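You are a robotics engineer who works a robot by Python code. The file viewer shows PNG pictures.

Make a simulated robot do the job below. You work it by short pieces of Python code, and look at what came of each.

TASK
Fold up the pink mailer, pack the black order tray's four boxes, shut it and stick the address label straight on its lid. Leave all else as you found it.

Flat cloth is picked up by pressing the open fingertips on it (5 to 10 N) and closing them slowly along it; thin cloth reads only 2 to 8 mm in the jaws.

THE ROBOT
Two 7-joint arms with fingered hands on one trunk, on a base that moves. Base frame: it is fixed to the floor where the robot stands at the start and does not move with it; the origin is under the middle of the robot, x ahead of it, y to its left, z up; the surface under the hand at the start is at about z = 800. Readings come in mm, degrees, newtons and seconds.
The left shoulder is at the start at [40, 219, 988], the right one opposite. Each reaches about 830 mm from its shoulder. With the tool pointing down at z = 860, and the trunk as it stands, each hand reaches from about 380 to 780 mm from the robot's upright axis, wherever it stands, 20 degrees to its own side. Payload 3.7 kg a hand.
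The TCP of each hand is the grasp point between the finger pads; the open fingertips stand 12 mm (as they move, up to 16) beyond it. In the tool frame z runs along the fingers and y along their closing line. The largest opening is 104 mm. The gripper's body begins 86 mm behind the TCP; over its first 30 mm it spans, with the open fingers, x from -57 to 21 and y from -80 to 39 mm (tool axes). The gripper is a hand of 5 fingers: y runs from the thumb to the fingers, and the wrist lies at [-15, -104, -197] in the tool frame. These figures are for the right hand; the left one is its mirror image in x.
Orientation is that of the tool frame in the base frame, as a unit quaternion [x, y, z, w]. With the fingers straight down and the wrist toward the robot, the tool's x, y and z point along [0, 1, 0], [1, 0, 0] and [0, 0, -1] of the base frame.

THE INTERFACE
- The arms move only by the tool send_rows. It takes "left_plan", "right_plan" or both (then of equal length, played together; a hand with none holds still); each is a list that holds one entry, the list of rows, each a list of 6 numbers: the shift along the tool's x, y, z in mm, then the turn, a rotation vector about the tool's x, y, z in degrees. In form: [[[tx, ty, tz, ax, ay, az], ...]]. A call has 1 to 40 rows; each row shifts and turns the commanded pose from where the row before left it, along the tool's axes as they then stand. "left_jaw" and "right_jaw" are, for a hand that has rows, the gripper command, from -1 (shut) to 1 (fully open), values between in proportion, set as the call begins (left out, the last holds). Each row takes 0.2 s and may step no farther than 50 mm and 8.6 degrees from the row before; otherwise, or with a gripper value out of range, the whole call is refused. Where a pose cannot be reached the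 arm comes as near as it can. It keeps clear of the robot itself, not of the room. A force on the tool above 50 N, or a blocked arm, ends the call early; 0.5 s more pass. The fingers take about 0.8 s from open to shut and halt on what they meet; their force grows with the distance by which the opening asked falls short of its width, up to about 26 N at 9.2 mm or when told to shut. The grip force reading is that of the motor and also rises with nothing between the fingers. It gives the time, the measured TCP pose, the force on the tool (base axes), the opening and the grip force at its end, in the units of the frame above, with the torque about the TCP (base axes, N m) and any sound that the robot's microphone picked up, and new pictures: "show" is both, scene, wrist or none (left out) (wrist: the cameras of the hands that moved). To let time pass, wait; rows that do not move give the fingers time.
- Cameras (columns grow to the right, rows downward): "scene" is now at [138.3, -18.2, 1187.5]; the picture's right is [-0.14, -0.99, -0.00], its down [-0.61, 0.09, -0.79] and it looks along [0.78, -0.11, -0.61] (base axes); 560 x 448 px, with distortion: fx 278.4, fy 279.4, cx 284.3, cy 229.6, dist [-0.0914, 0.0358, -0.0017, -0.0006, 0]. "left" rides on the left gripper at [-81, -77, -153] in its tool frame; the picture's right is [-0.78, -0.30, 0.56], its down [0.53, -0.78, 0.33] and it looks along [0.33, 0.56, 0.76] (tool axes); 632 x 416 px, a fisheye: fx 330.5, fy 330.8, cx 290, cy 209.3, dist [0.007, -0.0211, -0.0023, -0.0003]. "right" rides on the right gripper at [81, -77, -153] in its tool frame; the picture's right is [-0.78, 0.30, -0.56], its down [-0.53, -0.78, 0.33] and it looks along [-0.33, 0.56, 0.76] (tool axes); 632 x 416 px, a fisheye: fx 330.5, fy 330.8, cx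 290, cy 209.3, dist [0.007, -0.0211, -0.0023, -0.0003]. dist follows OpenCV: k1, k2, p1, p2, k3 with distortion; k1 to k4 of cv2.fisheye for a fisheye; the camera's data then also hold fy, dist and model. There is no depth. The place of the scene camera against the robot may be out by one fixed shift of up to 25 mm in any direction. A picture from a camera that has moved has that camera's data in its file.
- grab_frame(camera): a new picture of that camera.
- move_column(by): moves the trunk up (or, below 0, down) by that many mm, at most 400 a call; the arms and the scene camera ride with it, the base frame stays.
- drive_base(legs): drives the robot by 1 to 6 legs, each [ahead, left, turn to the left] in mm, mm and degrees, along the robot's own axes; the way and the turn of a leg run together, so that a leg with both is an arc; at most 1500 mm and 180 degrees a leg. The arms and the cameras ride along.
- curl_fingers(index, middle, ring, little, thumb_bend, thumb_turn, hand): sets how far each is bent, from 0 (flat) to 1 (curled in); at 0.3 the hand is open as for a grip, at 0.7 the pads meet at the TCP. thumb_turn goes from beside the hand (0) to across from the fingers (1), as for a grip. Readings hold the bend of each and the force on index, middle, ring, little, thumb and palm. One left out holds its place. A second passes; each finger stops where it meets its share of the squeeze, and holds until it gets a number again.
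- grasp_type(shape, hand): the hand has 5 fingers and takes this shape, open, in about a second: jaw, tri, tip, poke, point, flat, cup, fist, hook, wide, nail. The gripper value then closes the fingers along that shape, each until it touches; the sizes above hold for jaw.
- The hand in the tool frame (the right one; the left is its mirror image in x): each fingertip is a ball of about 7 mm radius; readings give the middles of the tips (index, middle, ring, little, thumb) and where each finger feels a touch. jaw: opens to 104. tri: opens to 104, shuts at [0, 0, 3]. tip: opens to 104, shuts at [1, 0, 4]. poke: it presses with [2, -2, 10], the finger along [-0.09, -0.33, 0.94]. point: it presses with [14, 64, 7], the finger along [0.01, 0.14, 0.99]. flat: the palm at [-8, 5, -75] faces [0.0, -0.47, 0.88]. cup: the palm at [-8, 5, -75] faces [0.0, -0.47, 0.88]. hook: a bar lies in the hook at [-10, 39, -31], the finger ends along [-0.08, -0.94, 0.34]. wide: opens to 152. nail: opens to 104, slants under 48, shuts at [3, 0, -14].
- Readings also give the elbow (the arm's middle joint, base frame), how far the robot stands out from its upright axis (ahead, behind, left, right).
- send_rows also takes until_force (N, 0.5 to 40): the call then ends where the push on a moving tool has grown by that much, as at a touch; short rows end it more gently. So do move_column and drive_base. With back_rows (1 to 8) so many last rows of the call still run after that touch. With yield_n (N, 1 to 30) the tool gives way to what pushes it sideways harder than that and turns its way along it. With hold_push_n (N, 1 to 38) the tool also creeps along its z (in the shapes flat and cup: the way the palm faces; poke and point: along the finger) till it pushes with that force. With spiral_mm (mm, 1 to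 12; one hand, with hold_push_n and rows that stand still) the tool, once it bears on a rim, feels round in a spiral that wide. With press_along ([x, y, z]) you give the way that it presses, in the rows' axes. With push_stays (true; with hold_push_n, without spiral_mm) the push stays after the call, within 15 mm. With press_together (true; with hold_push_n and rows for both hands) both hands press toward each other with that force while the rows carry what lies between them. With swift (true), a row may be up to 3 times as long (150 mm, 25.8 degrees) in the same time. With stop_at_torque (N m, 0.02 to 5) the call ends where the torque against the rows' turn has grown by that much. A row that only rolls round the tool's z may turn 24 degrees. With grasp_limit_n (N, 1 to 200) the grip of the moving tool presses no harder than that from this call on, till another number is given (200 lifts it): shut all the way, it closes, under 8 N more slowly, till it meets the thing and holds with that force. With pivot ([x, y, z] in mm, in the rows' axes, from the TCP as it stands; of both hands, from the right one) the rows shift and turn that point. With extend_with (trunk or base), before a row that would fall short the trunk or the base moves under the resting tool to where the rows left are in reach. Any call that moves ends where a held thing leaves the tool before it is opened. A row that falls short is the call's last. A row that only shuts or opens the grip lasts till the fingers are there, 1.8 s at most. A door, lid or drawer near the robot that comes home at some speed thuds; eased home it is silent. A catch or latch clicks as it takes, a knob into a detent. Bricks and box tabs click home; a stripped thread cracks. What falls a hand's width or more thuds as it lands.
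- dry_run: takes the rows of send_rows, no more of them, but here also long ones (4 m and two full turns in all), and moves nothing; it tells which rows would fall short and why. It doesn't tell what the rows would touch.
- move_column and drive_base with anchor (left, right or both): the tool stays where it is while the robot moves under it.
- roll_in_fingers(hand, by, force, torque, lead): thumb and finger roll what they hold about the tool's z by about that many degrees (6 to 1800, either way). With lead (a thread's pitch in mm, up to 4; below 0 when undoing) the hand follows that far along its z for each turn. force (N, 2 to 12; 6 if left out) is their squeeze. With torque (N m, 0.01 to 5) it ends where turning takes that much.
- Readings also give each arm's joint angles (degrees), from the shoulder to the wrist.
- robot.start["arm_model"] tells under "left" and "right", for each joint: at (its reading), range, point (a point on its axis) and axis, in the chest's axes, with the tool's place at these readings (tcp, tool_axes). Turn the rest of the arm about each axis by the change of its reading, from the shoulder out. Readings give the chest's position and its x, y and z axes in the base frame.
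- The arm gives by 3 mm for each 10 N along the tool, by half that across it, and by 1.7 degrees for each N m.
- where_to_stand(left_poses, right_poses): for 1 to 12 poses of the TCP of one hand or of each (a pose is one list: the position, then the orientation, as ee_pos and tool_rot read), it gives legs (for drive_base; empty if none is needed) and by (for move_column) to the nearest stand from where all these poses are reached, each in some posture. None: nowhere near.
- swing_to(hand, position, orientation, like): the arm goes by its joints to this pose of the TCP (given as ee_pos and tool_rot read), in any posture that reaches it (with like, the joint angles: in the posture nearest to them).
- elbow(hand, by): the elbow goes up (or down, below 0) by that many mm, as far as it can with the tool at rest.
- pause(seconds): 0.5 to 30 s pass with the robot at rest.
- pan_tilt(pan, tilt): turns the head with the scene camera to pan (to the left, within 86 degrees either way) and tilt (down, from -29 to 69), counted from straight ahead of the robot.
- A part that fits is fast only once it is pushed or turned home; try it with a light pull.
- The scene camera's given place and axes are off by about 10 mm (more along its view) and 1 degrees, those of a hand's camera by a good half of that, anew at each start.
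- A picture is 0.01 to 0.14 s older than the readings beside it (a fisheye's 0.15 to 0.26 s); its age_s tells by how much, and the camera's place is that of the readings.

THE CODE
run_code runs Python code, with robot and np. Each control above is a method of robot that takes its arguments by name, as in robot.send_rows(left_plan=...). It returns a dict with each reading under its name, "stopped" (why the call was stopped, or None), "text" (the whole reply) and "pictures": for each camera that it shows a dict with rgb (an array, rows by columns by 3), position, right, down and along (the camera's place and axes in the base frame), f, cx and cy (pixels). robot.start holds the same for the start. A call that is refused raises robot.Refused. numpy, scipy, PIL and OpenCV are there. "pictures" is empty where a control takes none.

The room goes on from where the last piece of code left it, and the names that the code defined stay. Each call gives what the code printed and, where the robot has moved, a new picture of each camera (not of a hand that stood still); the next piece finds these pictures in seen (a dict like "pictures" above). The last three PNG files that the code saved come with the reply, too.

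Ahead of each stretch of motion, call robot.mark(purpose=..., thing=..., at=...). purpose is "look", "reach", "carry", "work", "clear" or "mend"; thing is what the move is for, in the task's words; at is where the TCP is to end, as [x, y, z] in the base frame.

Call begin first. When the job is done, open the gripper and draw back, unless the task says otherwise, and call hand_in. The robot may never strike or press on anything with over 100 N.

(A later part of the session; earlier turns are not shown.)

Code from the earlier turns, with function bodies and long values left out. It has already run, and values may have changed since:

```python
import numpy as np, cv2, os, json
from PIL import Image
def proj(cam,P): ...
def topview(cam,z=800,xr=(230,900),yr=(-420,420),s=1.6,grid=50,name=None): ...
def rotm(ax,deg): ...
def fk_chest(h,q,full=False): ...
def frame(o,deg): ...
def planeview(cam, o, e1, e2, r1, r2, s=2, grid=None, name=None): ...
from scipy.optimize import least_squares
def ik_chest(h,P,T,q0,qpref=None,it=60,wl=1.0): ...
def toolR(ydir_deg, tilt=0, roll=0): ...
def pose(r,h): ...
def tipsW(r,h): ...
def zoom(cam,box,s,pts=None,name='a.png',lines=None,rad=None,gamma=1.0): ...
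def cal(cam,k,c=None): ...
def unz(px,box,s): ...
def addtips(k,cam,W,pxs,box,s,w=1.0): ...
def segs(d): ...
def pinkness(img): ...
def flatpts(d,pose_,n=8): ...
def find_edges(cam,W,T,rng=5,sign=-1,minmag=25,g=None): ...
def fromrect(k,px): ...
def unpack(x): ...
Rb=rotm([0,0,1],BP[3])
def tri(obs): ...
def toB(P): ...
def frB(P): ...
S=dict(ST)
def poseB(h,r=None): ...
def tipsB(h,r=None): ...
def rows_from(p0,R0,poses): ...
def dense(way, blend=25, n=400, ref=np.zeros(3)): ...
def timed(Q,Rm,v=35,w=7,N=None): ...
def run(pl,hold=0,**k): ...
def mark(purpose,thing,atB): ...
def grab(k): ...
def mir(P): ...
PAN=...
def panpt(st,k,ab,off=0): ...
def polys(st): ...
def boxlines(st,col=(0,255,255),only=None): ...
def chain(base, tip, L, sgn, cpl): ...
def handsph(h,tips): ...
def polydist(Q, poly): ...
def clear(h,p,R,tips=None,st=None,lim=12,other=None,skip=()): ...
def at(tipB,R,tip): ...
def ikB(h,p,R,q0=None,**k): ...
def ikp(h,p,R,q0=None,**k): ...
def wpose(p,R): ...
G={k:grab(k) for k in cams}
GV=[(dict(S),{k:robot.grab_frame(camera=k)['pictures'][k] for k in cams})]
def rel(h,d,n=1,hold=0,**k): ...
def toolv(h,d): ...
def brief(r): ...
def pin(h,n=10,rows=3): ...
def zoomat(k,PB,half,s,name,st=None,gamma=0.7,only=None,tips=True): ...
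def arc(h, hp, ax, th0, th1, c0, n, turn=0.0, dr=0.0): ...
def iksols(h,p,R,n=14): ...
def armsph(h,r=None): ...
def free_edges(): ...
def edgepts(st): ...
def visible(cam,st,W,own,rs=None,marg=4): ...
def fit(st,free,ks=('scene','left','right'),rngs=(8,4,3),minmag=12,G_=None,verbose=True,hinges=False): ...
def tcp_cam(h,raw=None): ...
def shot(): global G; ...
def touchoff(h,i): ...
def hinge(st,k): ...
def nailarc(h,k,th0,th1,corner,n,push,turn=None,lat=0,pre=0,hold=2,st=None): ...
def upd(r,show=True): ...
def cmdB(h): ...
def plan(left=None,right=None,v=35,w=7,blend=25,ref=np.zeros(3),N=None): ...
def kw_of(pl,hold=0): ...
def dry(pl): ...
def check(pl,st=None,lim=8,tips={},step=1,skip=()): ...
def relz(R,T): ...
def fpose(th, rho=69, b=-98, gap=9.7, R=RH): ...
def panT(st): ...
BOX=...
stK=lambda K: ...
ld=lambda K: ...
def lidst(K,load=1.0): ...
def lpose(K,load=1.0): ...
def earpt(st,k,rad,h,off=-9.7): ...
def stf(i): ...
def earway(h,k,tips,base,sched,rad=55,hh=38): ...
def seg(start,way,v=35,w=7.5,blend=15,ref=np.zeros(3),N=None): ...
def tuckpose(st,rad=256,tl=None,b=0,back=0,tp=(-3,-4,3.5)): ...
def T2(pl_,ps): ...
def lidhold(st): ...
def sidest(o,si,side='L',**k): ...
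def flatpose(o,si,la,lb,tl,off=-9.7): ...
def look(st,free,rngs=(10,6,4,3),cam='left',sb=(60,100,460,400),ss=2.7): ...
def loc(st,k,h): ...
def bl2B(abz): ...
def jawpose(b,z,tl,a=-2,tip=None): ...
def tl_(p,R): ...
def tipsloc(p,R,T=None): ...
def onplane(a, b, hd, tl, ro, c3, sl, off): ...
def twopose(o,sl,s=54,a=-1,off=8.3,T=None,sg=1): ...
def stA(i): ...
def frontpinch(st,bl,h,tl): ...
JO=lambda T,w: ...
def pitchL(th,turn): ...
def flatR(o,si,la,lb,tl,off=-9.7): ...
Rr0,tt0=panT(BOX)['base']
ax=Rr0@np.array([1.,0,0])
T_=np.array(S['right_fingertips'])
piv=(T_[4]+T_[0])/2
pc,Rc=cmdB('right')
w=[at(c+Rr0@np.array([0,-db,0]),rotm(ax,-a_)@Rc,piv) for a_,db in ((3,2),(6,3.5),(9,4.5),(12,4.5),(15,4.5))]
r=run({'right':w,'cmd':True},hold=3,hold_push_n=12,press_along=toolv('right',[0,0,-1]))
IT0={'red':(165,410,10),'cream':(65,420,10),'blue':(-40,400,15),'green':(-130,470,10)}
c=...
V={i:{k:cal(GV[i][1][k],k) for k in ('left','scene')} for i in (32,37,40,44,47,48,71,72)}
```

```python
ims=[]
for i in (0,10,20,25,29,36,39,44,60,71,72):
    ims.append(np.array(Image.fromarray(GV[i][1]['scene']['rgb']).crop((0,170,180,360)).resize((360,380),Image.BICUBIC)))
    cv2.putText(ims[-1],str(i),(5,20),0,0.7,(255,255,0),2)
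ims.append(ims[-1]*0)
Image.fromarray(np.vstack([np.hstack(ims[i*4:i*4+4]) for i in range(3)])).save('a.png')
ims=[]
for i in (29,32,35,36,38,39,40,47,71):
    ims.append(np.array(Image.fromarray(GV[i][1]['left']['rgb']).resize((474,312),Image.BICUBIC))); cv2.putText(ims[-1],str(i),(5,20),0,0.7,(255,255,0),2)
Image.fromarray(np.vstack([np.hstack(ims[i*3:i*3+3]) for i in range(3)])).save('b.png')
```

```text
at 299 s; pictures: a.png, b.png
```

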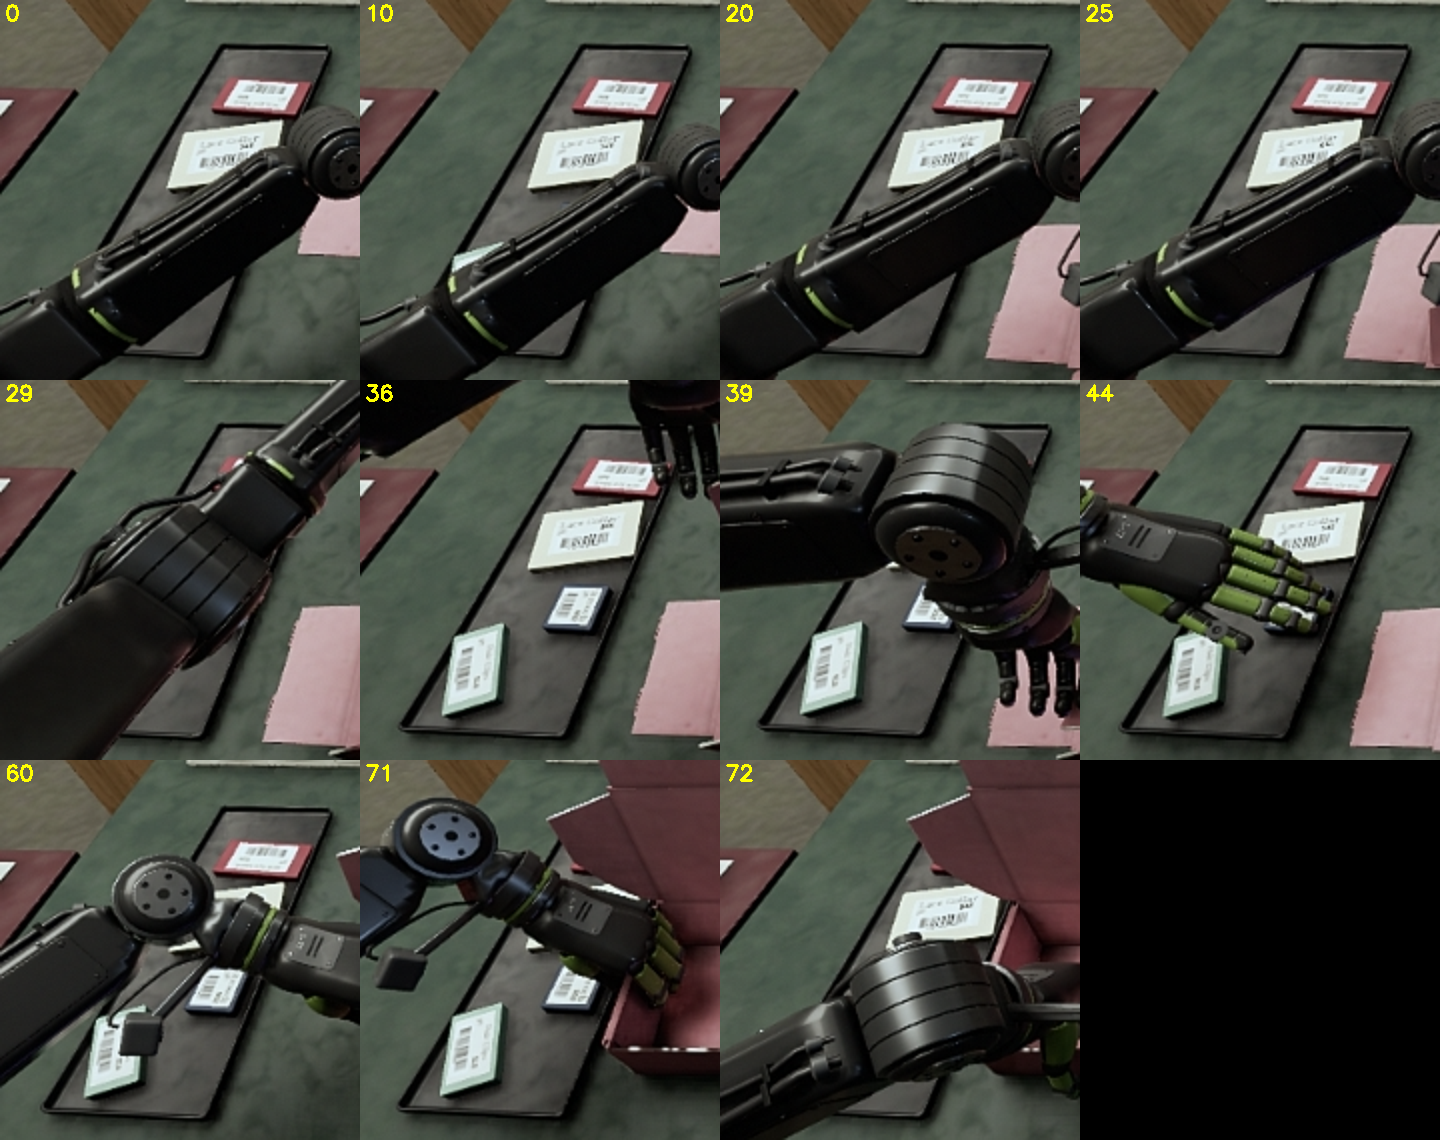

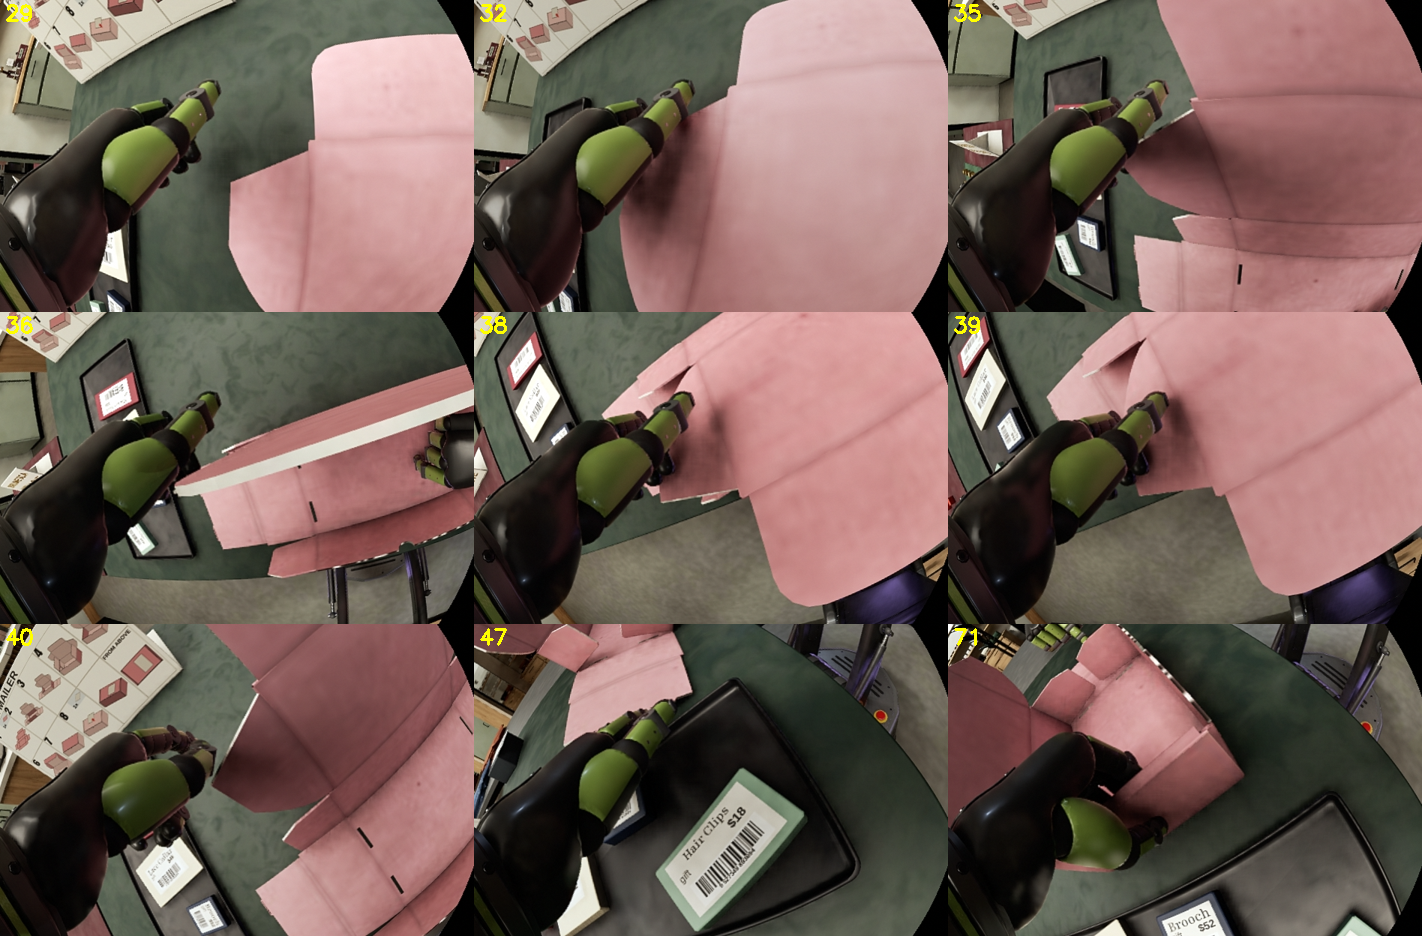

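```python
V={i:{k:cal(GV[i][1][k],k) for k in ('left','scene')} for i in (10,36,37,38,39,40,44,47,48,71,72)}
bx1=(30,200,170,340); zoom(V[36]['scene'],bx1,8,None,'a.png',gamma=0.8)
bx2=(10,10,160,200); zoom(V[38]['left'],bx2,6,None,'b.png',gamma=0.8)
a_=zoom(V[36]['left'],(110,65,200,155),7,None,None,gamma=0.8); b_=zoom(V[40]['left'],(170,270,320,416),630/146,None,None,gamma=0.8)
print(a_.shape,b_.shape)
Image.fromarray(np.hstack([a_,b_[:630] if b_.shape[0]>=630 else np.pad(b_,((0,630-b_.shape[0]),(0,0),(0,0)))])).save('c.png')
```

```text
(630, 630, 3) (630, 647, 3)
at 299 s; pictures: a.png, b.png, c.png
```

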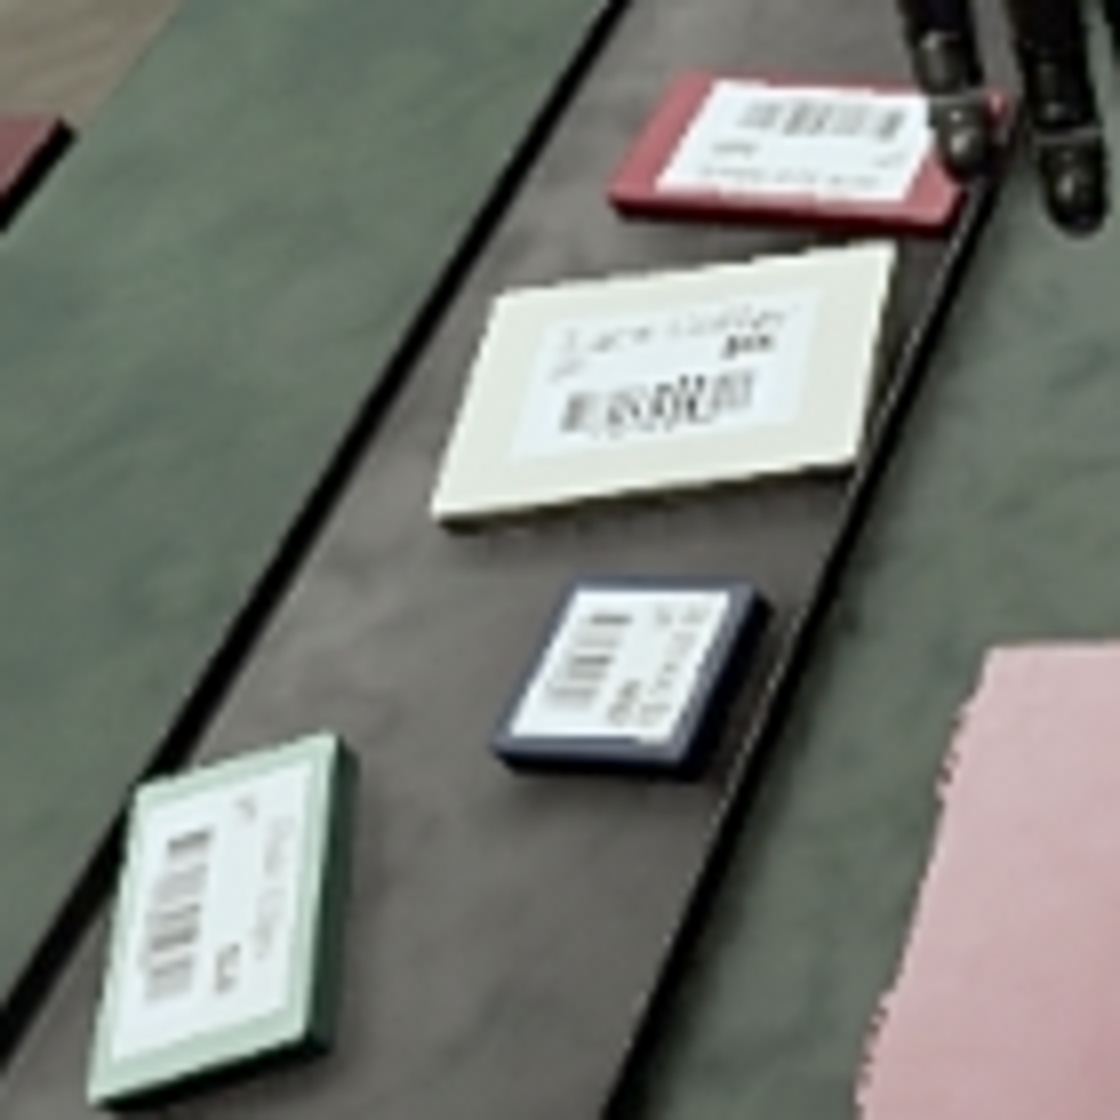

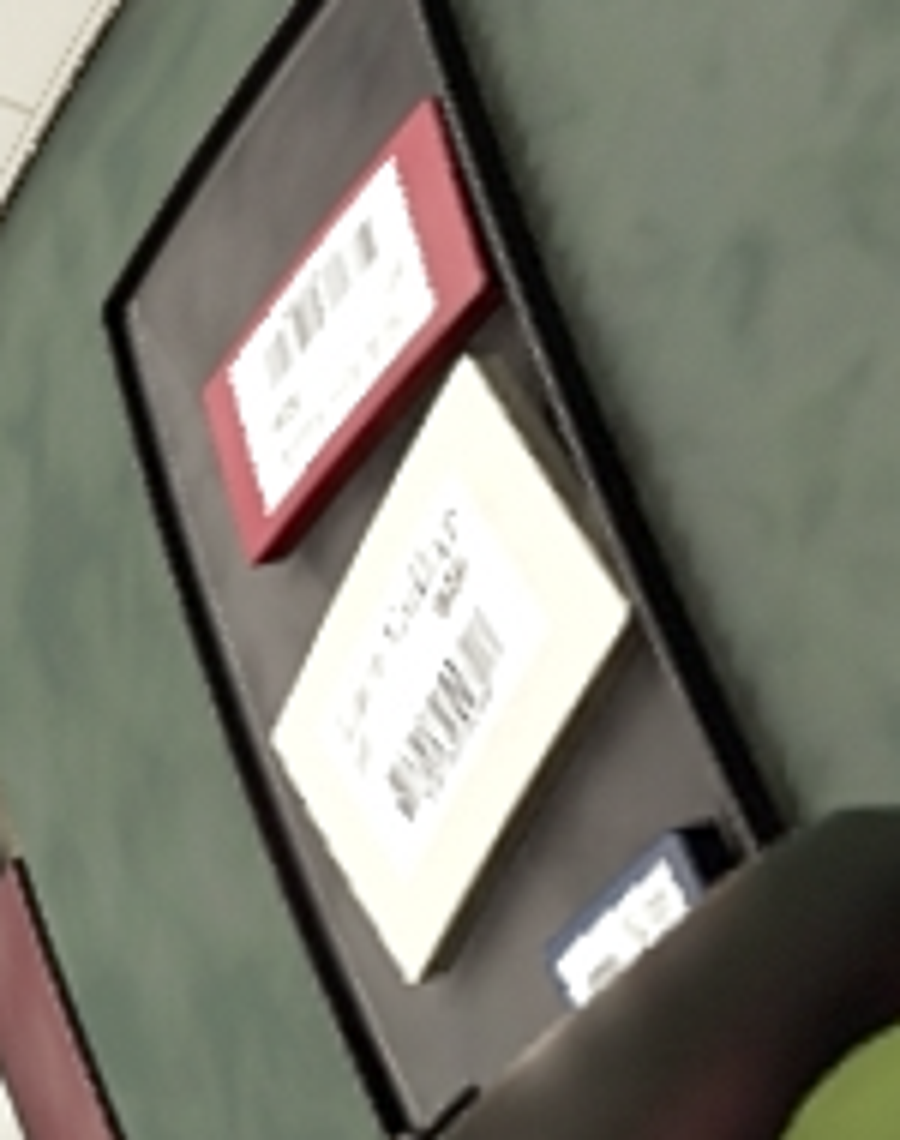

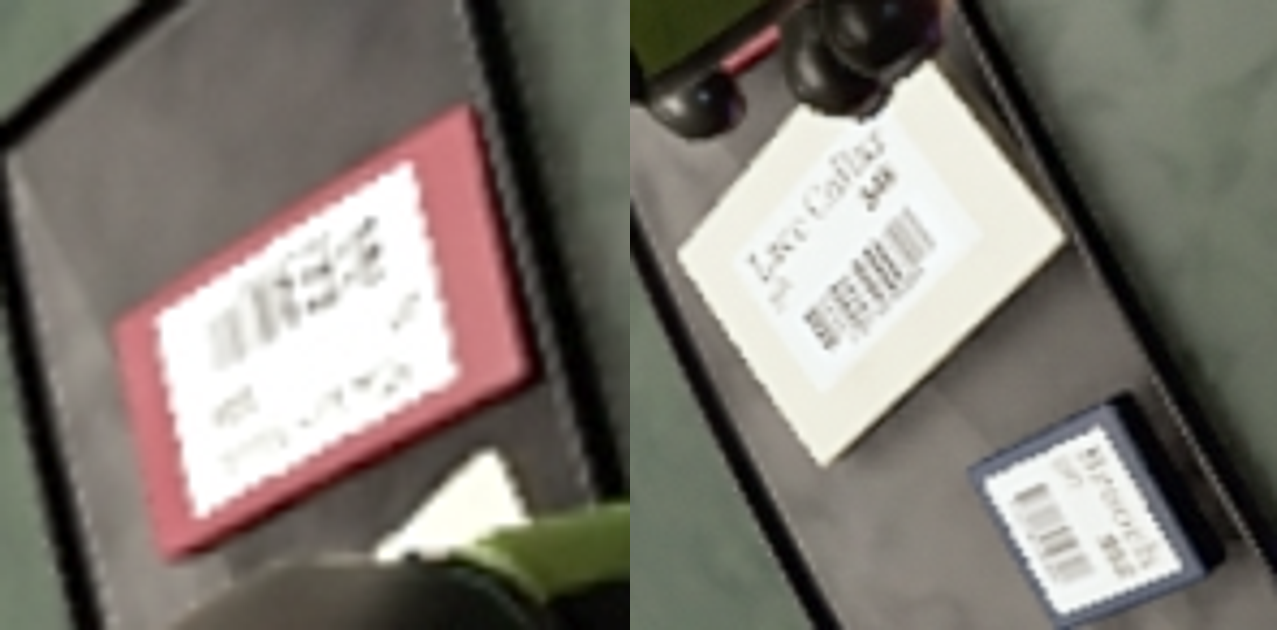

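```python
OBS=[]
def add(i,k,box,s,d,xo=0):
    for n,cs in d.items():
        for c,px in cs.items(): OBS.append((i,k,n,c,unz((px[0]-xo,px[1]),box,s)))
add(36,'scene',bx1,8,{'red':{'FLt':(682,72),'NLt':(607,197),'NRt':(947,226),'NLb':(617,214)},'cream':{'FLt':(497,297),'FRt':(893,243),'NRt':(853,462),'NLt':(430,517),'NLb':(445,533)},
 'blue':{'FLt':(572,581),'FRt':(757,583),'NRt':(682,762),'NLt':(492,752),'FRb':(773,607),'NRb':(697,780),'NLb':(510,774)},'green':{'FLt':(135,788),'FRt':(333,733),'NRt':(303,1036),'NLt':(88,1103),'FRb':(358,762),'NRb':(328,1052)}})
add(38,'left',bx2,6,{'red':{'FRt':(428,97),'FLt':(203,397),'NLt':(254,564),'NRt':(487,279),'NLb':(274,558)},'cream':{'FRt':(466,353),'FLt':(272,741),'NLt':(415,984),'NRt':(630,606),'NLb':(447,968)},'blue':{'FRt':(676,830),'FLt':(546,947),'FRb':(712,822)}})
add(36,'left',(110,65,200,155),7,{'red':{'FRt':(468,102),'FLt':(112,325),'NLt':(165,560),'NRt':(532,368)},'cream':{'FRt':(492,448)}})
add(40,'left',(170,270,320,416),630/146,{'cream':{'FLt':(678,255),'NLt':(824,466),'NRt':(1064,236)},'blue':{'FLt':(966,469),'FRt':(1112,402),'NRt':(1206,576),'FRb':(1128,392),'NRb':(1226,550)}},630)
add(44,'left',(60,230,480,416),3,{'red':{'FLt':(228,518),'NLt':(307,515),'NLb':(328,512)},'cream':{'FLt':(392,550),'NLt':(558,463),'NLb':(578,460)},'blue':{'FRt':(506,90),'NRt':(650,13),'NLt':(711,203),'FLt':(551,267),'NLb':(733,200)},'green':{'FRt':(759,380),'NRt':(1015,117),'NLt':(1173,268),'FLt':(888,531)}})
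add(48,'left',(0,0,0,0),1.9,{'green':{'FRt':(586,706),'NRt':(859,335),'NLt':(1077,462)},'blue':{'FLt':(376,608),'NLt':(524,505),'FLb':(412,613),'NLb':(553,522)}})
add(37,'left',(60,120,300,416),3.6,{'blue':{'FLt':(424,745),'FRt':(527,768),'NRt':(560,902),'FLb':(448,735),'FRb':(550,757),'NRb':(586,884)},'green':{'FLt':(327,857),'FRt':(381,842),'NRt':(487,1022),'NLt':(425,1025),'FRb':(395,830),'NRb':(508,1007)},'cream':{'NRt':(530,650)}})
names=['red','cream','blue','green']; views=sorted({(o[0],o[1]) for o in OBS})
def corner(it,c,z0=None):
    a,b,y,La,Lb,h=it[:6]; z0=it[6] if z0 is None else z0
    return np.array([a,b,z0])+rotm([0,0,1],y)@np.array([La/2*(1 if c[0]=='F' else -1),Lb/2*(1 if c[1]=='L' else -1),h if c[2]=='t' else 0])
def rs(x):
    its=dict(zip(names,x[:24].reshape(4,6))); z0=x[24]; off=dict(zip(views,x[25:].reshape(-1,2))); out=[]
    for i,k,n,c,uv in OBS: out+=list((proj(V[i][k],frB(corner(its[n],c,z0)))[0]+off[i,k]-uv)/(0.5 if k=='scene' else 0.8))
    return np.r_[out,x[25:]/1.2]
x0=np.r_[165,410,-3,60,120,12, 65,420,12,90,130,10, -40,400,0,58,58,18, -120,460,20,88,50,12, 0,np.zeros(2*len(views))]
s=least_squares(rs,x0,loss='soft_l1'); sd=np.sqrt(np.diag(np.linalg.inv(s.jac.T@s.jac)))
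IT={n:np.r_[s.x[i*6:i*6+6],s.x[24]] for i,n in enumerate(names)}
for i,n in enumerate(names): print(n,np.round(IT[n],1),np.round(sd[i*6:i*6+6],1))
print('floor',s.x[24].round(1),sd[24].round(1),dict(zip(views,np.round(s.x[25:].reshape(-1,2),1).tolist())),np.median(abs(s.fun)).round(2),np.abs(s.fun).max().round(1))
def itlines(it,col=(0,255,255)):
    L=[([frB(corner(it,c+t)) for c in('FL','FR','NR','NL','FL')],col) for t in 'tb']
    return L+[([frB(corner(it,c+t)) for t in 'tb'],col) for c in('FL','FR','NR','NL')]
AL=sum([itlines(IT[n]) for n in names],[])
zoom(V[44]['left'],(60,230,480,416),3,None,'a.png',AL,gamma=0.85)
im=planeview(V[36]['scene'],frB(np.array([0,0,3.])),Rb[:,0],Rb[:,1],(-220,300),(300,560),2.2,50,'b.png')
```

```text
red [149.3 397.5  -4.6  56.4 119.2  10.    2.3] [1.3 0.9 0.4 1.  1.  0.9]
cream [ 53.2 408.1  10.5  84.2 124.3  10.2   2.3] [0.8 0.7 0.3 0.8 0.7 0.7]
blue [-48.2 381.2  -1.7  54.   54.4  12.    2.3] [0.5 0.5 0.3 0.4 0.5 0.5]
green [-121.1  462.9   21.1   88.8   48.9   12.3    2.3] [0.4 0.4 0.2 0.5 0.5 0.7]
floor 2.3 0.8 {(36, 'left'): [-0.1, 1.0], (36, 'scene'): [0.3, 0.7], (37, 'left'): [1.4, 1.0], (38, 'left'): [-0.4, 1.4], (40, 'left'): [0.0, 0.6], (44, 'left'): [-0.7, 1.2], (48, 'left'): [-0.8, -0.3]} 0.43 2.3
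at 299 s; pictures: a.png, b.png
```

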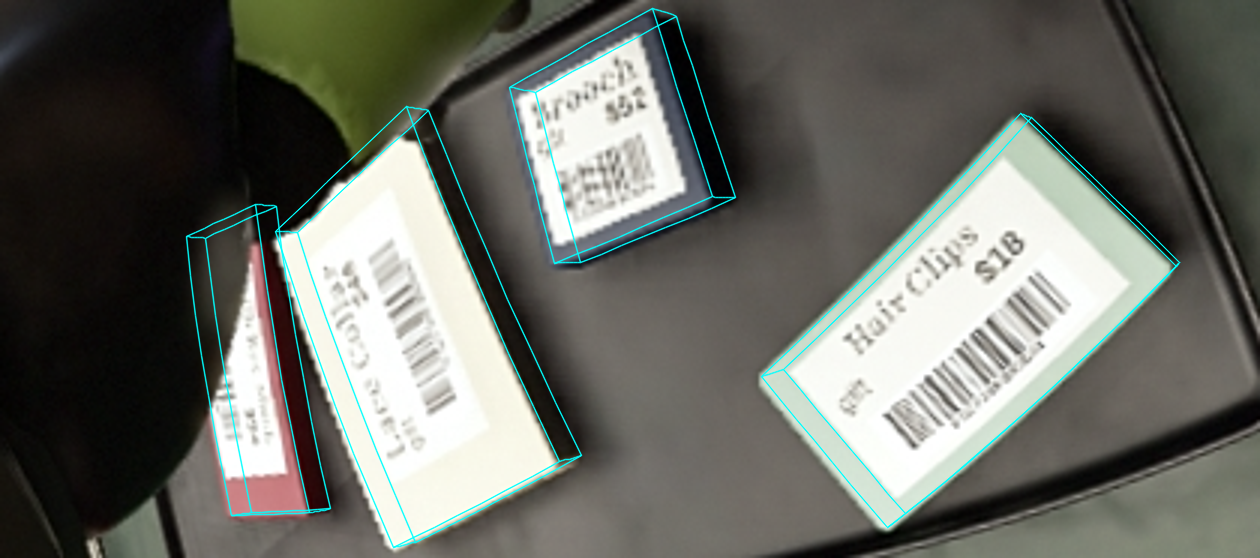

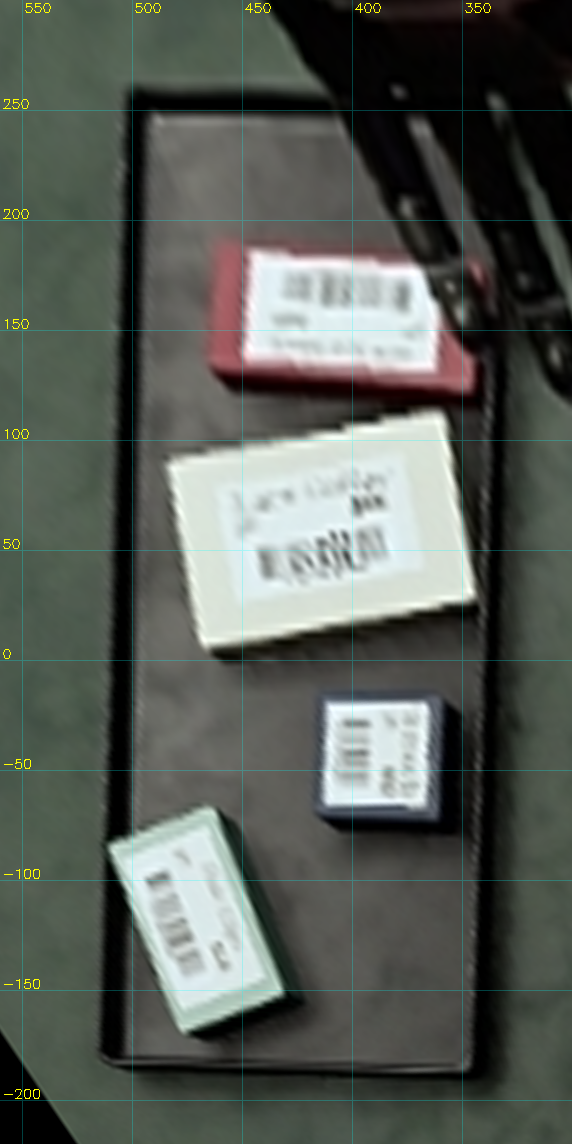

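```python
b=look(dict(BOX,yaw=9.5),['x','y','yaw','K','F'],rngs=(8,5,3),cam=('left','right'),sb=(40,100,440,400))
print(loc(b,'base','right'),loc(b,'F','left'))
print(PAN['dL'],PAN['T'],PAN['lid'],S['stands out'])
zoom(cal(GV[44][1]['scene'],'scene'),(75,60,225,175),8,None,'c.png')
```

```text
fit {'x': '-60.8±0.4', 'y': '177.7±0.3', 'yaw': '10.0±0.1', 'K': '87.4±0.1', 'F': '87.1±0.3'} {'scene': 55, 'left': 13, 'right': 34} med 0.34
[[ -19.6 -109.2   33.2]
 [  -3.7 -110.4   33.9]
 [  13.4 -109.3   38. ]
 [  28.4 -108.1   48.4]
 [ -14.4 -129.1   35.8]] [[-132.2   14.3    3.9]
 [-132.6   31.8    5.9]
 [-137.9   46.5    5.1]
 [-148.8   62.1   13.4]
 [-137.4   21.4   -7.5]]
('lid', (0, 111.8), (1, 0), [(160, 111.8), (163, 126), (176, 148), (198, 167), (226, 181.4), (281.6, 181.4), (306, 111.8)]) ('lid', (311.5, 0), (0, -1), [(311.5, -108), (366, -108), (379, -102), (384.3, -89), (384.3, 89), (379, 102), (366, 108), (311.5, 108)]) ('K', (158.0, 0), (0, -1), [(158.0, -111.8), (311.5, -111.8), (311.5, 111.8), (158.0, 111.8)]) [497.0, 320.0, 541.0, 372.0]
at 299 s; pictures: b.png, a.png, c.png
```

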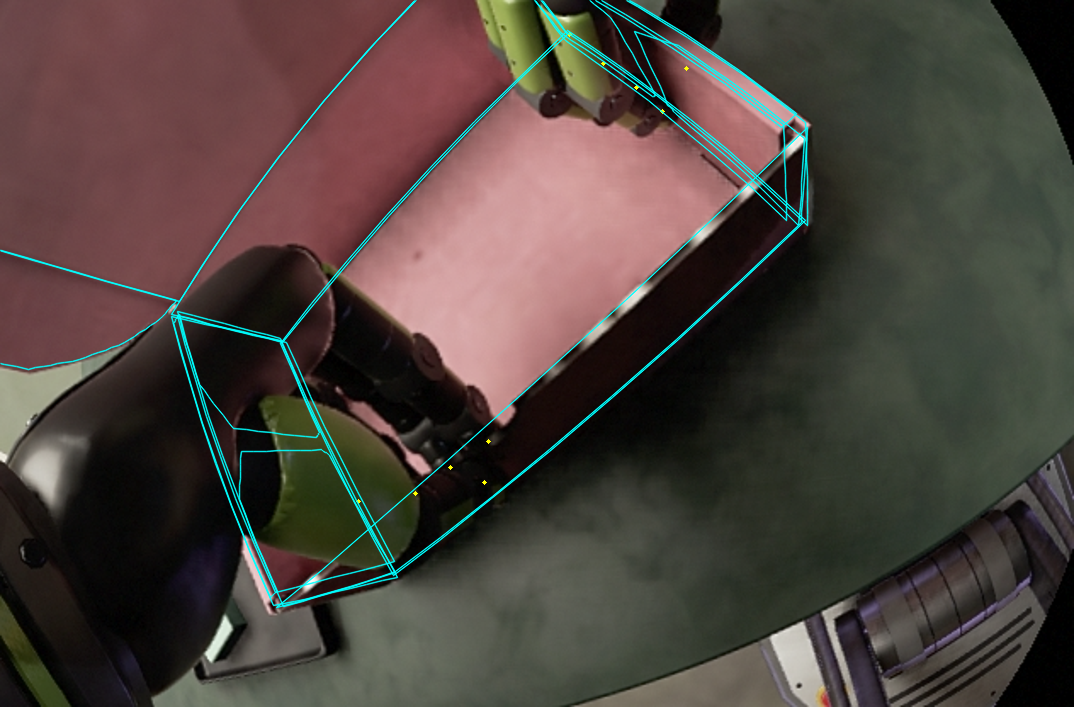

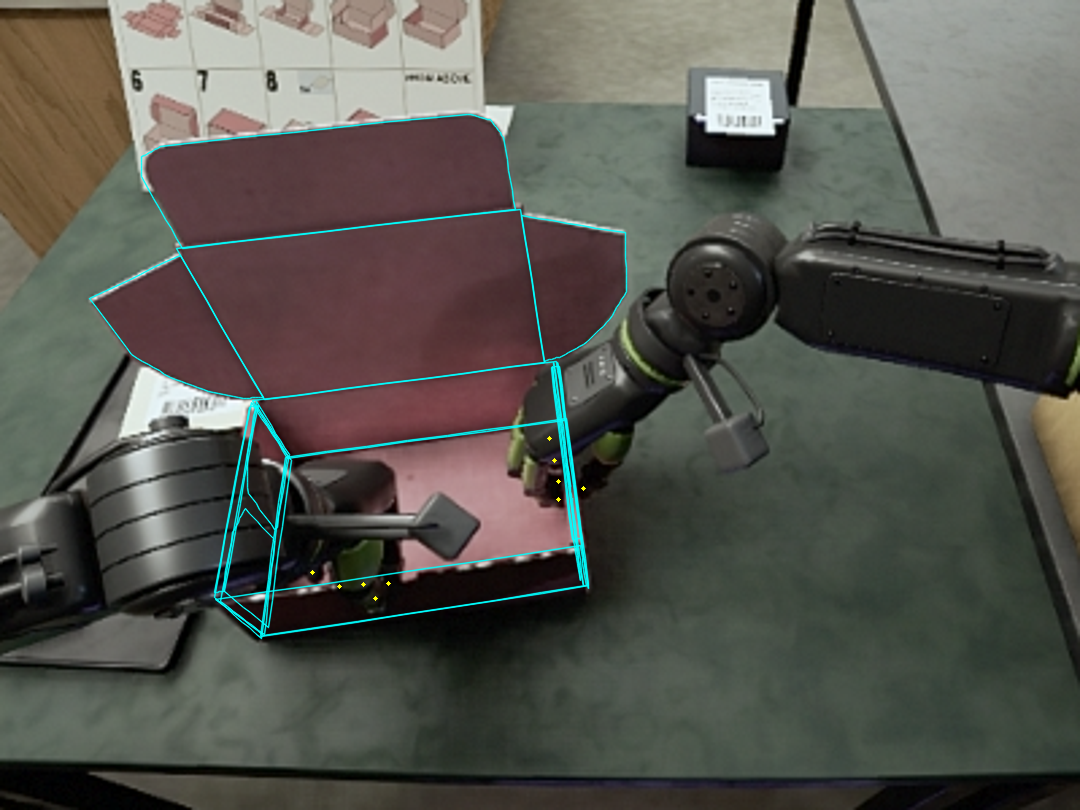

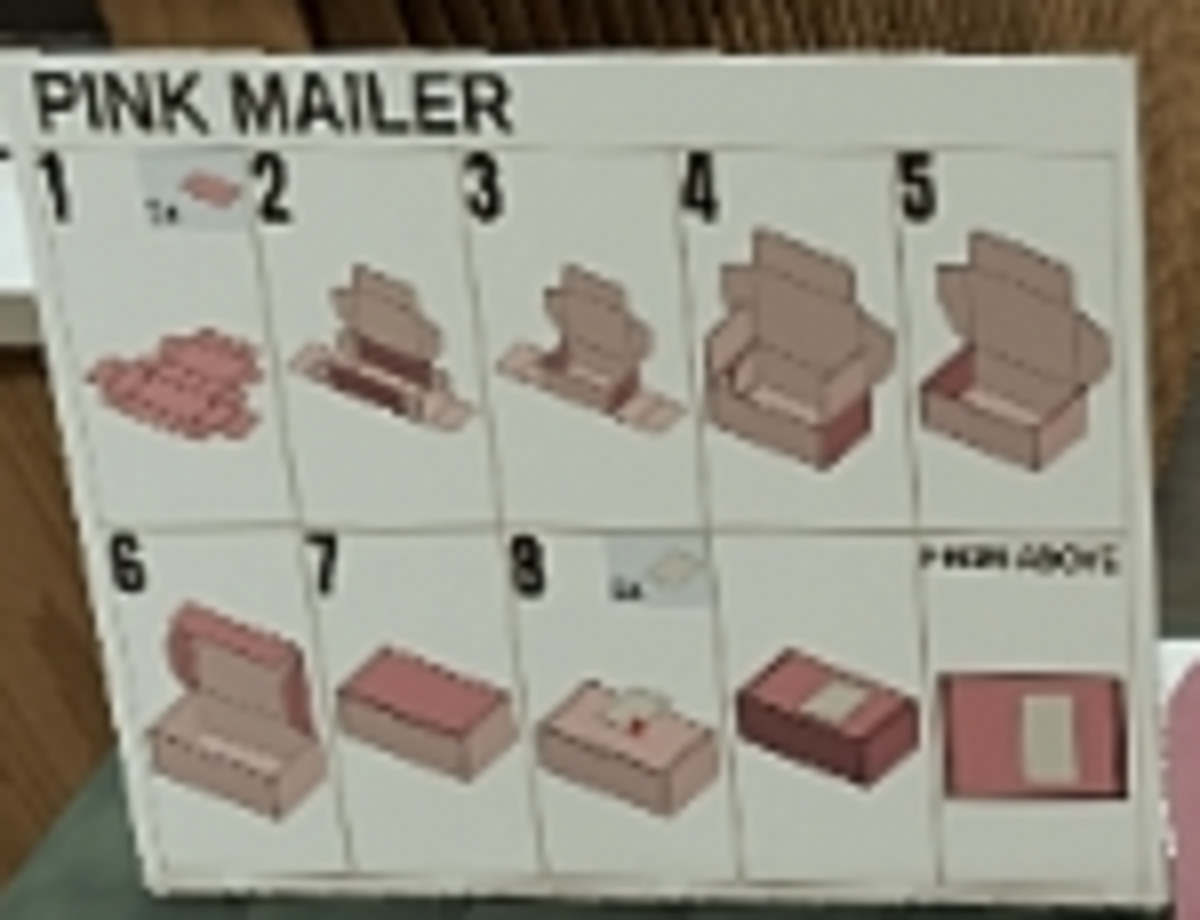

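```python
BOX.update(x=-61.0,y=177.4,yaw=10.0,K=87.3,F=88)
pL,RL=poseB('left'); pR,RR=poseB('right')
Rr0,tt0=panT(BOX)['base']; lL=Rr0.T@(pL-tt0); lR=Rr0.T@(pR-tt0); print(np.round(lL,1),np.round(lR,1))
TG=dict(BOX,x=-5,y=50,yaw=0)
fs=[0,0.04,0.18,0.38,0.6,0.8,0.95,1]
PL=[];PR=[]
for f in fs:
    st=dict(BOX,**{k:BOX[k]+(TG[k]-BOX[k])*f for k in('x','y','yaw')}); R_,t_=panT(st)['base']
    PL.append((t_+R_@lL+[0,0,0.7],rotm([0,0,1],-2.5*f)@RL)); PR.append((t_+R_@lR+[0,0,0.7],R_@Rr0.T@RR))
pl={'left':PL,'right':PR,'cmd':True}
print(np.round(PL[-1][0]),np.round(PR[-1][0])); check(pl,dict(TG,x=500),30)
assert dry(pl)
mark('carry','pink mailer',PL[-1][0])
r=run(pl)
r=pin('left',11,3)
b=look(TG,['x','y','yaw','K','F'],rngs=(8,5,3),cam=('left','right'),sb=(60,100,460,400))
```

```text
[-78.5  20.5  56.9] [ -13.7 -131.6   37.2]
[-84.  70.  58.] [-19. -82.  38.]
near: {'r:table': (('i2', 28.5), 0)}
dry: every row is in reach []
t 300.8 stopped: None
  > left_touch: [[-7.0, -2.0, 5.3], [11.2, -2.0, 5.9], [27.8, -3.2, 1.8], -, [2.6, -6.4, 0.4]]
  > right_touch: [[6.2, 17.2, 3.1], [-9.9, 17.6, 3.5], [-28.5, 18.3, -0.4], [-44.0, 18.1, -13.1], [-0.8, 8.0, 1.9]]
  left B [-84.3  69.6  57.9] idx [-83.4  64.   53.5] thb [-94.4  69.4  58.1] F [-2.2  3.5  3. ] w 0.0 ff [14.2, 4.5, 5.4, 0.0, 26.4, 0.1] q [  43   28  -65  121   29 -102   69]
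  right B [-19.8 -82.5  38.1] idx [-25.5 -59.8  34.2] thb [-20.2 -80.1  36.4] F [ 1.2 -0.7  4.8] w 9.3 ff [9.0, 6.3, 3.1, 1.1, 20.1, 0.0] q [ 67  39 -87  93  97 -52 -45]
t 301.6 stopped: None
  > left_mean force: [-2.59, 4.65, 9.17]
  > left_touch: [[-5.9, -2.7, 5.1], [10.8, -2.4, 5.1], [28.1, -3.9, 1.0], -, [0.8, -6.8, 1.5]]
  > right_mean force: [1.79, -1.01, 4.36]
  > right_touch: [[5.2, 17.0, 3.7], [-10.9, 18.3, 3.4], [-27.5, 18.5, -1.1], [-43.1, 18.2, -12.9], [0.3, 8.2, 2.3]]
  left B [-83.7  68.   57.2] idx [-82.7  62.4  52.9] thb [-93.6  68.5  56.4] F [-3.2  3.9 11.9] w 0.0 ff [14.9, 4.0, 6.0, 0.0, 28.2, 0.0] q [  43   28  -65  121   29 -102   69]
  right B [-19.7 -82.6  38.3] idx [-25.6 -60.5  34.3] thb [-20.8 -80.2  37.1] F [ 1.5 -0.8  5.5] w 8.7 ff [9.4, 6.8, 3.3, 1.4, 21.2, 0.0] q [ 67  39 -87  93  97 -52 -46]
fit {'x': '-6.6±0.9', 'y': '48.5±0.4', 'yaw': '0.7±0.2', 'K': '86.9±0.2', 'F': '87.3±0.7'} {'scene': 55, 'left': 12, 'right': 25} med 0.66
at 302 s; pictures: scene, right, left, b.png, c.png, a.png
```

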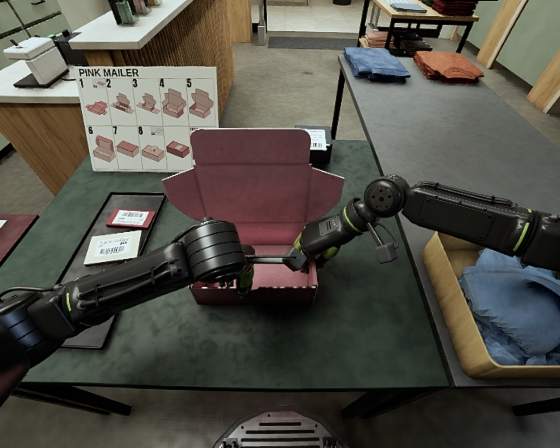

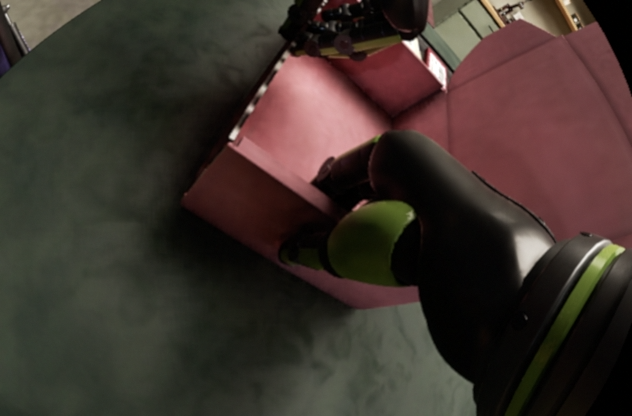

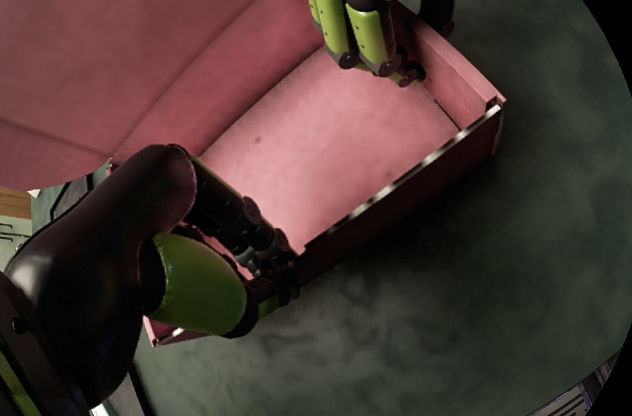

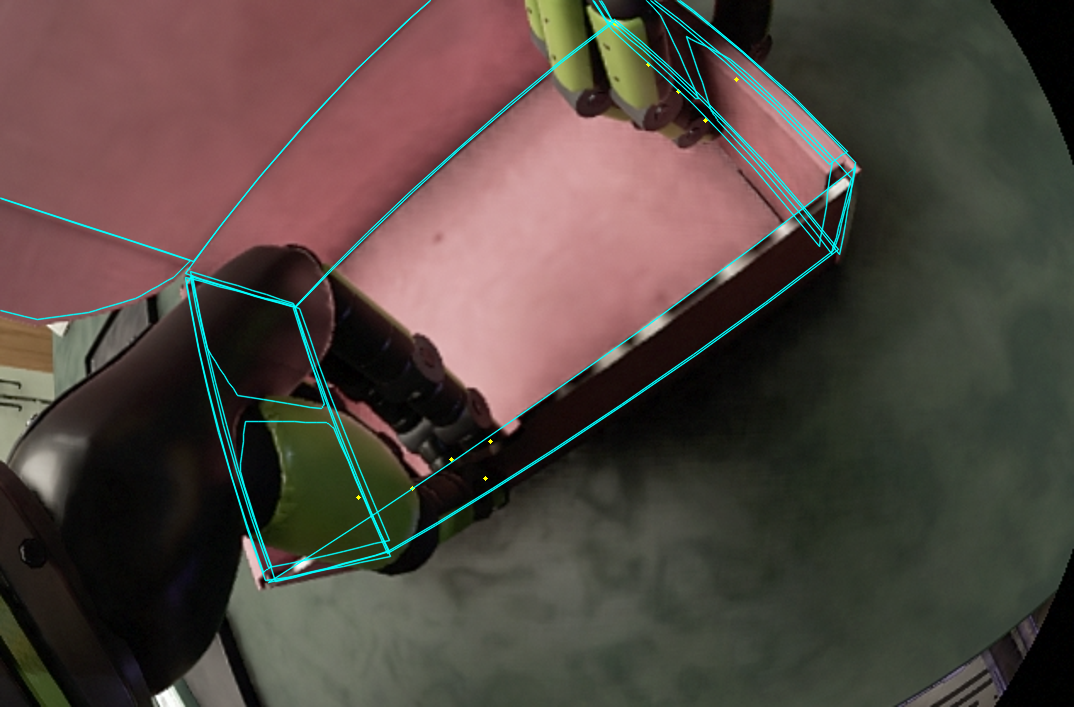

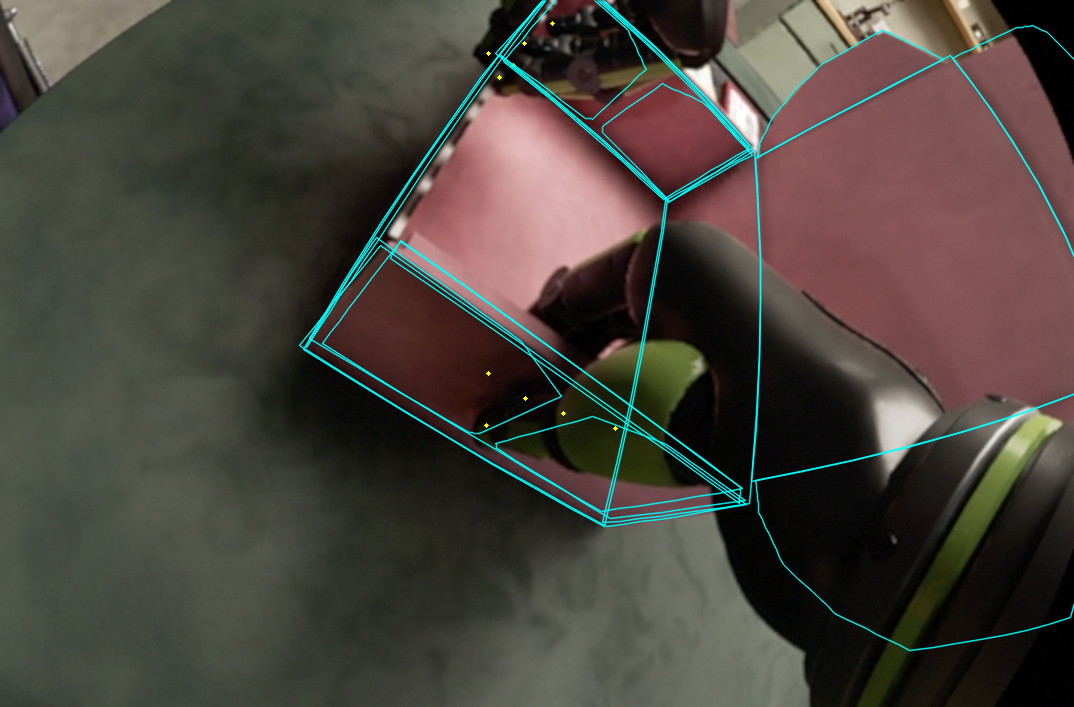

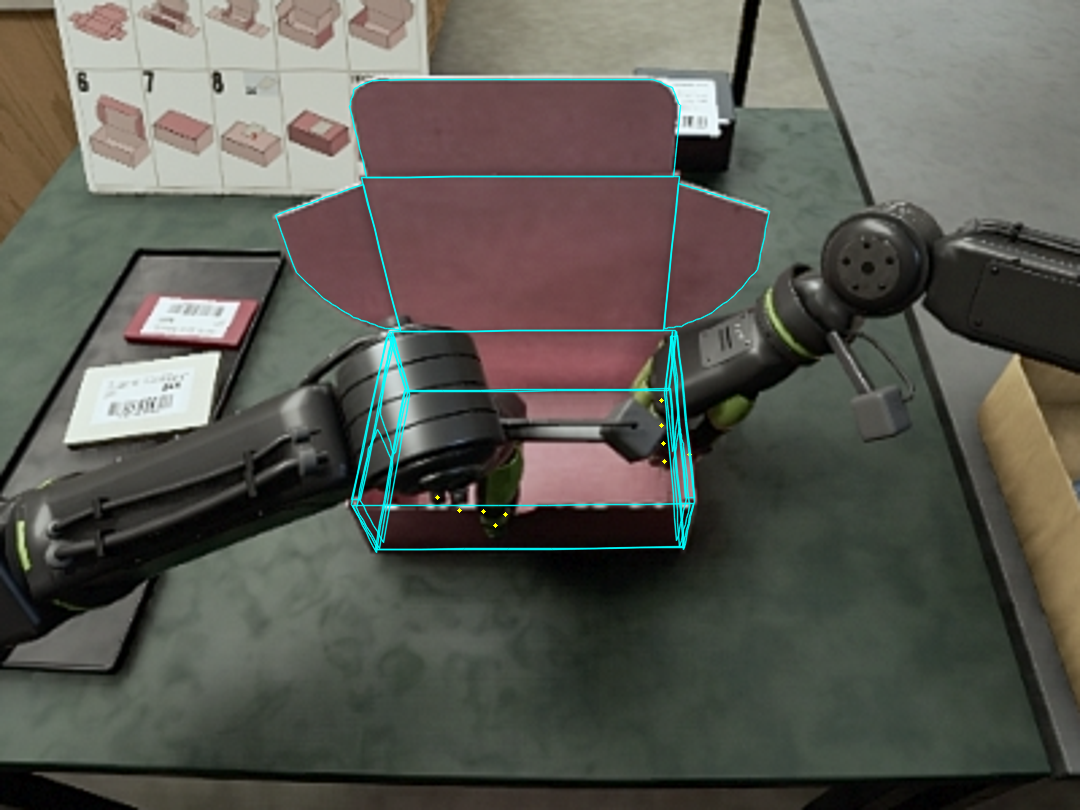

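```python
BOX.update(x=-6,y=48.6,yaw=0.5,K=87,F=88); Rr0,tt0=panT(BOX)['base']; yaw=BOX['yaw']
JR54=np.array([[6.1,33.5,4.4],[-11.3,34,4.2],[-27,34,0.8],[-42,36,-13],[0,-34.5,3.6]])
def dustpt(st,side,d,w,off=-9.7): return panpt(st,'d'+side,(158+d,(111.8+w)*(1 if side=='L' else -1)),off)
pR,RR=poseB('right')
sched=[(0,87,0,102,-20),(5,90,3,102,-9.7),(25,90,5,101,-9.7),(50,90,5,98,-9.7),(75,89,3,94,-9.7),(100,88,1,90,-9.7)]
sts=[dict(BOX,dR=e,K=K,lid=l) for e,K,l,hd,off in sched]
wD=[at(dustpt(st,'R',100,50,s_[4]),toolR(yaw+s_[3],45),JR54[0]) for st,s_ in zip(sts,sched)]
print([np.round((p+R@JR54[0]-tt0)@Rr0) for p,R in wD])
way=[(pR+[0,6,18],RR),(pR+[0,6,64],RR),at(bl2B((25,-190,150)),toolR(yaw+95,25),JR54[0]),at(bl2B((75,-212,172)),toolR(yaw+100,42),JR54[0]),at(bl2B((116,-200,177)),toolR(yaw+102,45),JR54[0]),wD[0]]
A=[(pR+[0,1,0],RR),(pR+[0,3,2],RR)]; A+=seg(A[-1],way,30,7,20,JR54[0])
oth=('left',*poseB('left'),None); q=S['right_joint angles']
for i,(p,R) in enumerate(A): print(i,np.round((p+R@JR54[0]-tt0)@Rr0),clear('right',p,R,JR54,BOX,15,other=oth))
for (p,R),st in zip(wD,sts):
    q,e,ea,pts=ikB('right',p,R,q); print(np.round(q).astype(int),round(e,1),np.round(pts[5]),clear('right',p,R,JR54,st,10,other=oth,skip=('i2',)))
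Sw=seg(wD[0],wD[1:],18,6,8,JR54[0]); print(len(A),len(Sw))
print(dry({'right':A+Sw,'cmd':True}))
```

```text
[array([ 108., -162.,  177.]), array([  78., -162.,  178.]), array([  57., -161.,  176.]), array([  38., -151.,  175.]), array([  31., -133.,  176.]), array([  33., -112.,  179.])]
0 [-21. -97.  33.] {'sR': ('l1', 11.9), 'iR': ('l1', 11.9)}
1 [-20. -95.  35.] {'sR': ('l1', 14.3), 'iR': ('i2', 14.2)}
2 [-20. -93.  48.] {}
3 [-20. -92.  78.] {}
4 [ -15. -104.  104.] {}
5 [  -3. -129.  117.] {}
6 [   8. -154.  131.] {}
7 [  20. -179.  144.] {'dR': ('l1', 9.7)}
8 [  36. -195.  155.] {'dR': ('l2', 7.0)}
9 [  55. -203.  163.] {'dR': ('r2', 11.2)}
10 [  79. -209.  172.] {}
11 [ 106. -201.  176.] {}
12 [ 111. -175.  177.] {'dR': ('i1', 12.4)}
13 [ 108. -162.  177.] {'dR': ('i1', 9.6)}
[  72   13  -37    6  116 -109 -107] 27.8 [ 151. -341.  235.] {'dR': ('i1', 9.6)}
[  67   13  -22   12  103 -109 -104] 0.0 [ 147. -343.  223.] {'dR': ('i1', 1.3)}
[  55   21  -29   39  117 -102  -92] 0.0 [ 122. -343.  222.] {'dR': ('i1', 3.1)}
[ 46  25 -25  56 118 -95 -85] 0.0 [  90. -336.  220.] {'dR': ('i1', 4.1)}
[ 40  25 -22  66 115 -88 -80] 0.0 [  66. -322.  221.] {'dR': ('i1', 4.2)}
[ 37  24 -20  73 111 -83 -76] 0.0 [  51. -303.  224.] {'lid': ('l2', 3.2), 'dR': ('r2', -2.5)}
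14 8
dry: right hand would fall short: row 12 (row 12: the arm is stretched; short by 28.0 mm and 3.0 degrees; another posture of the arm reaches the last pose; with extend_with the robot looks for a place from which the rows are in reach) []
False
at 302 s; pictures: scene
```

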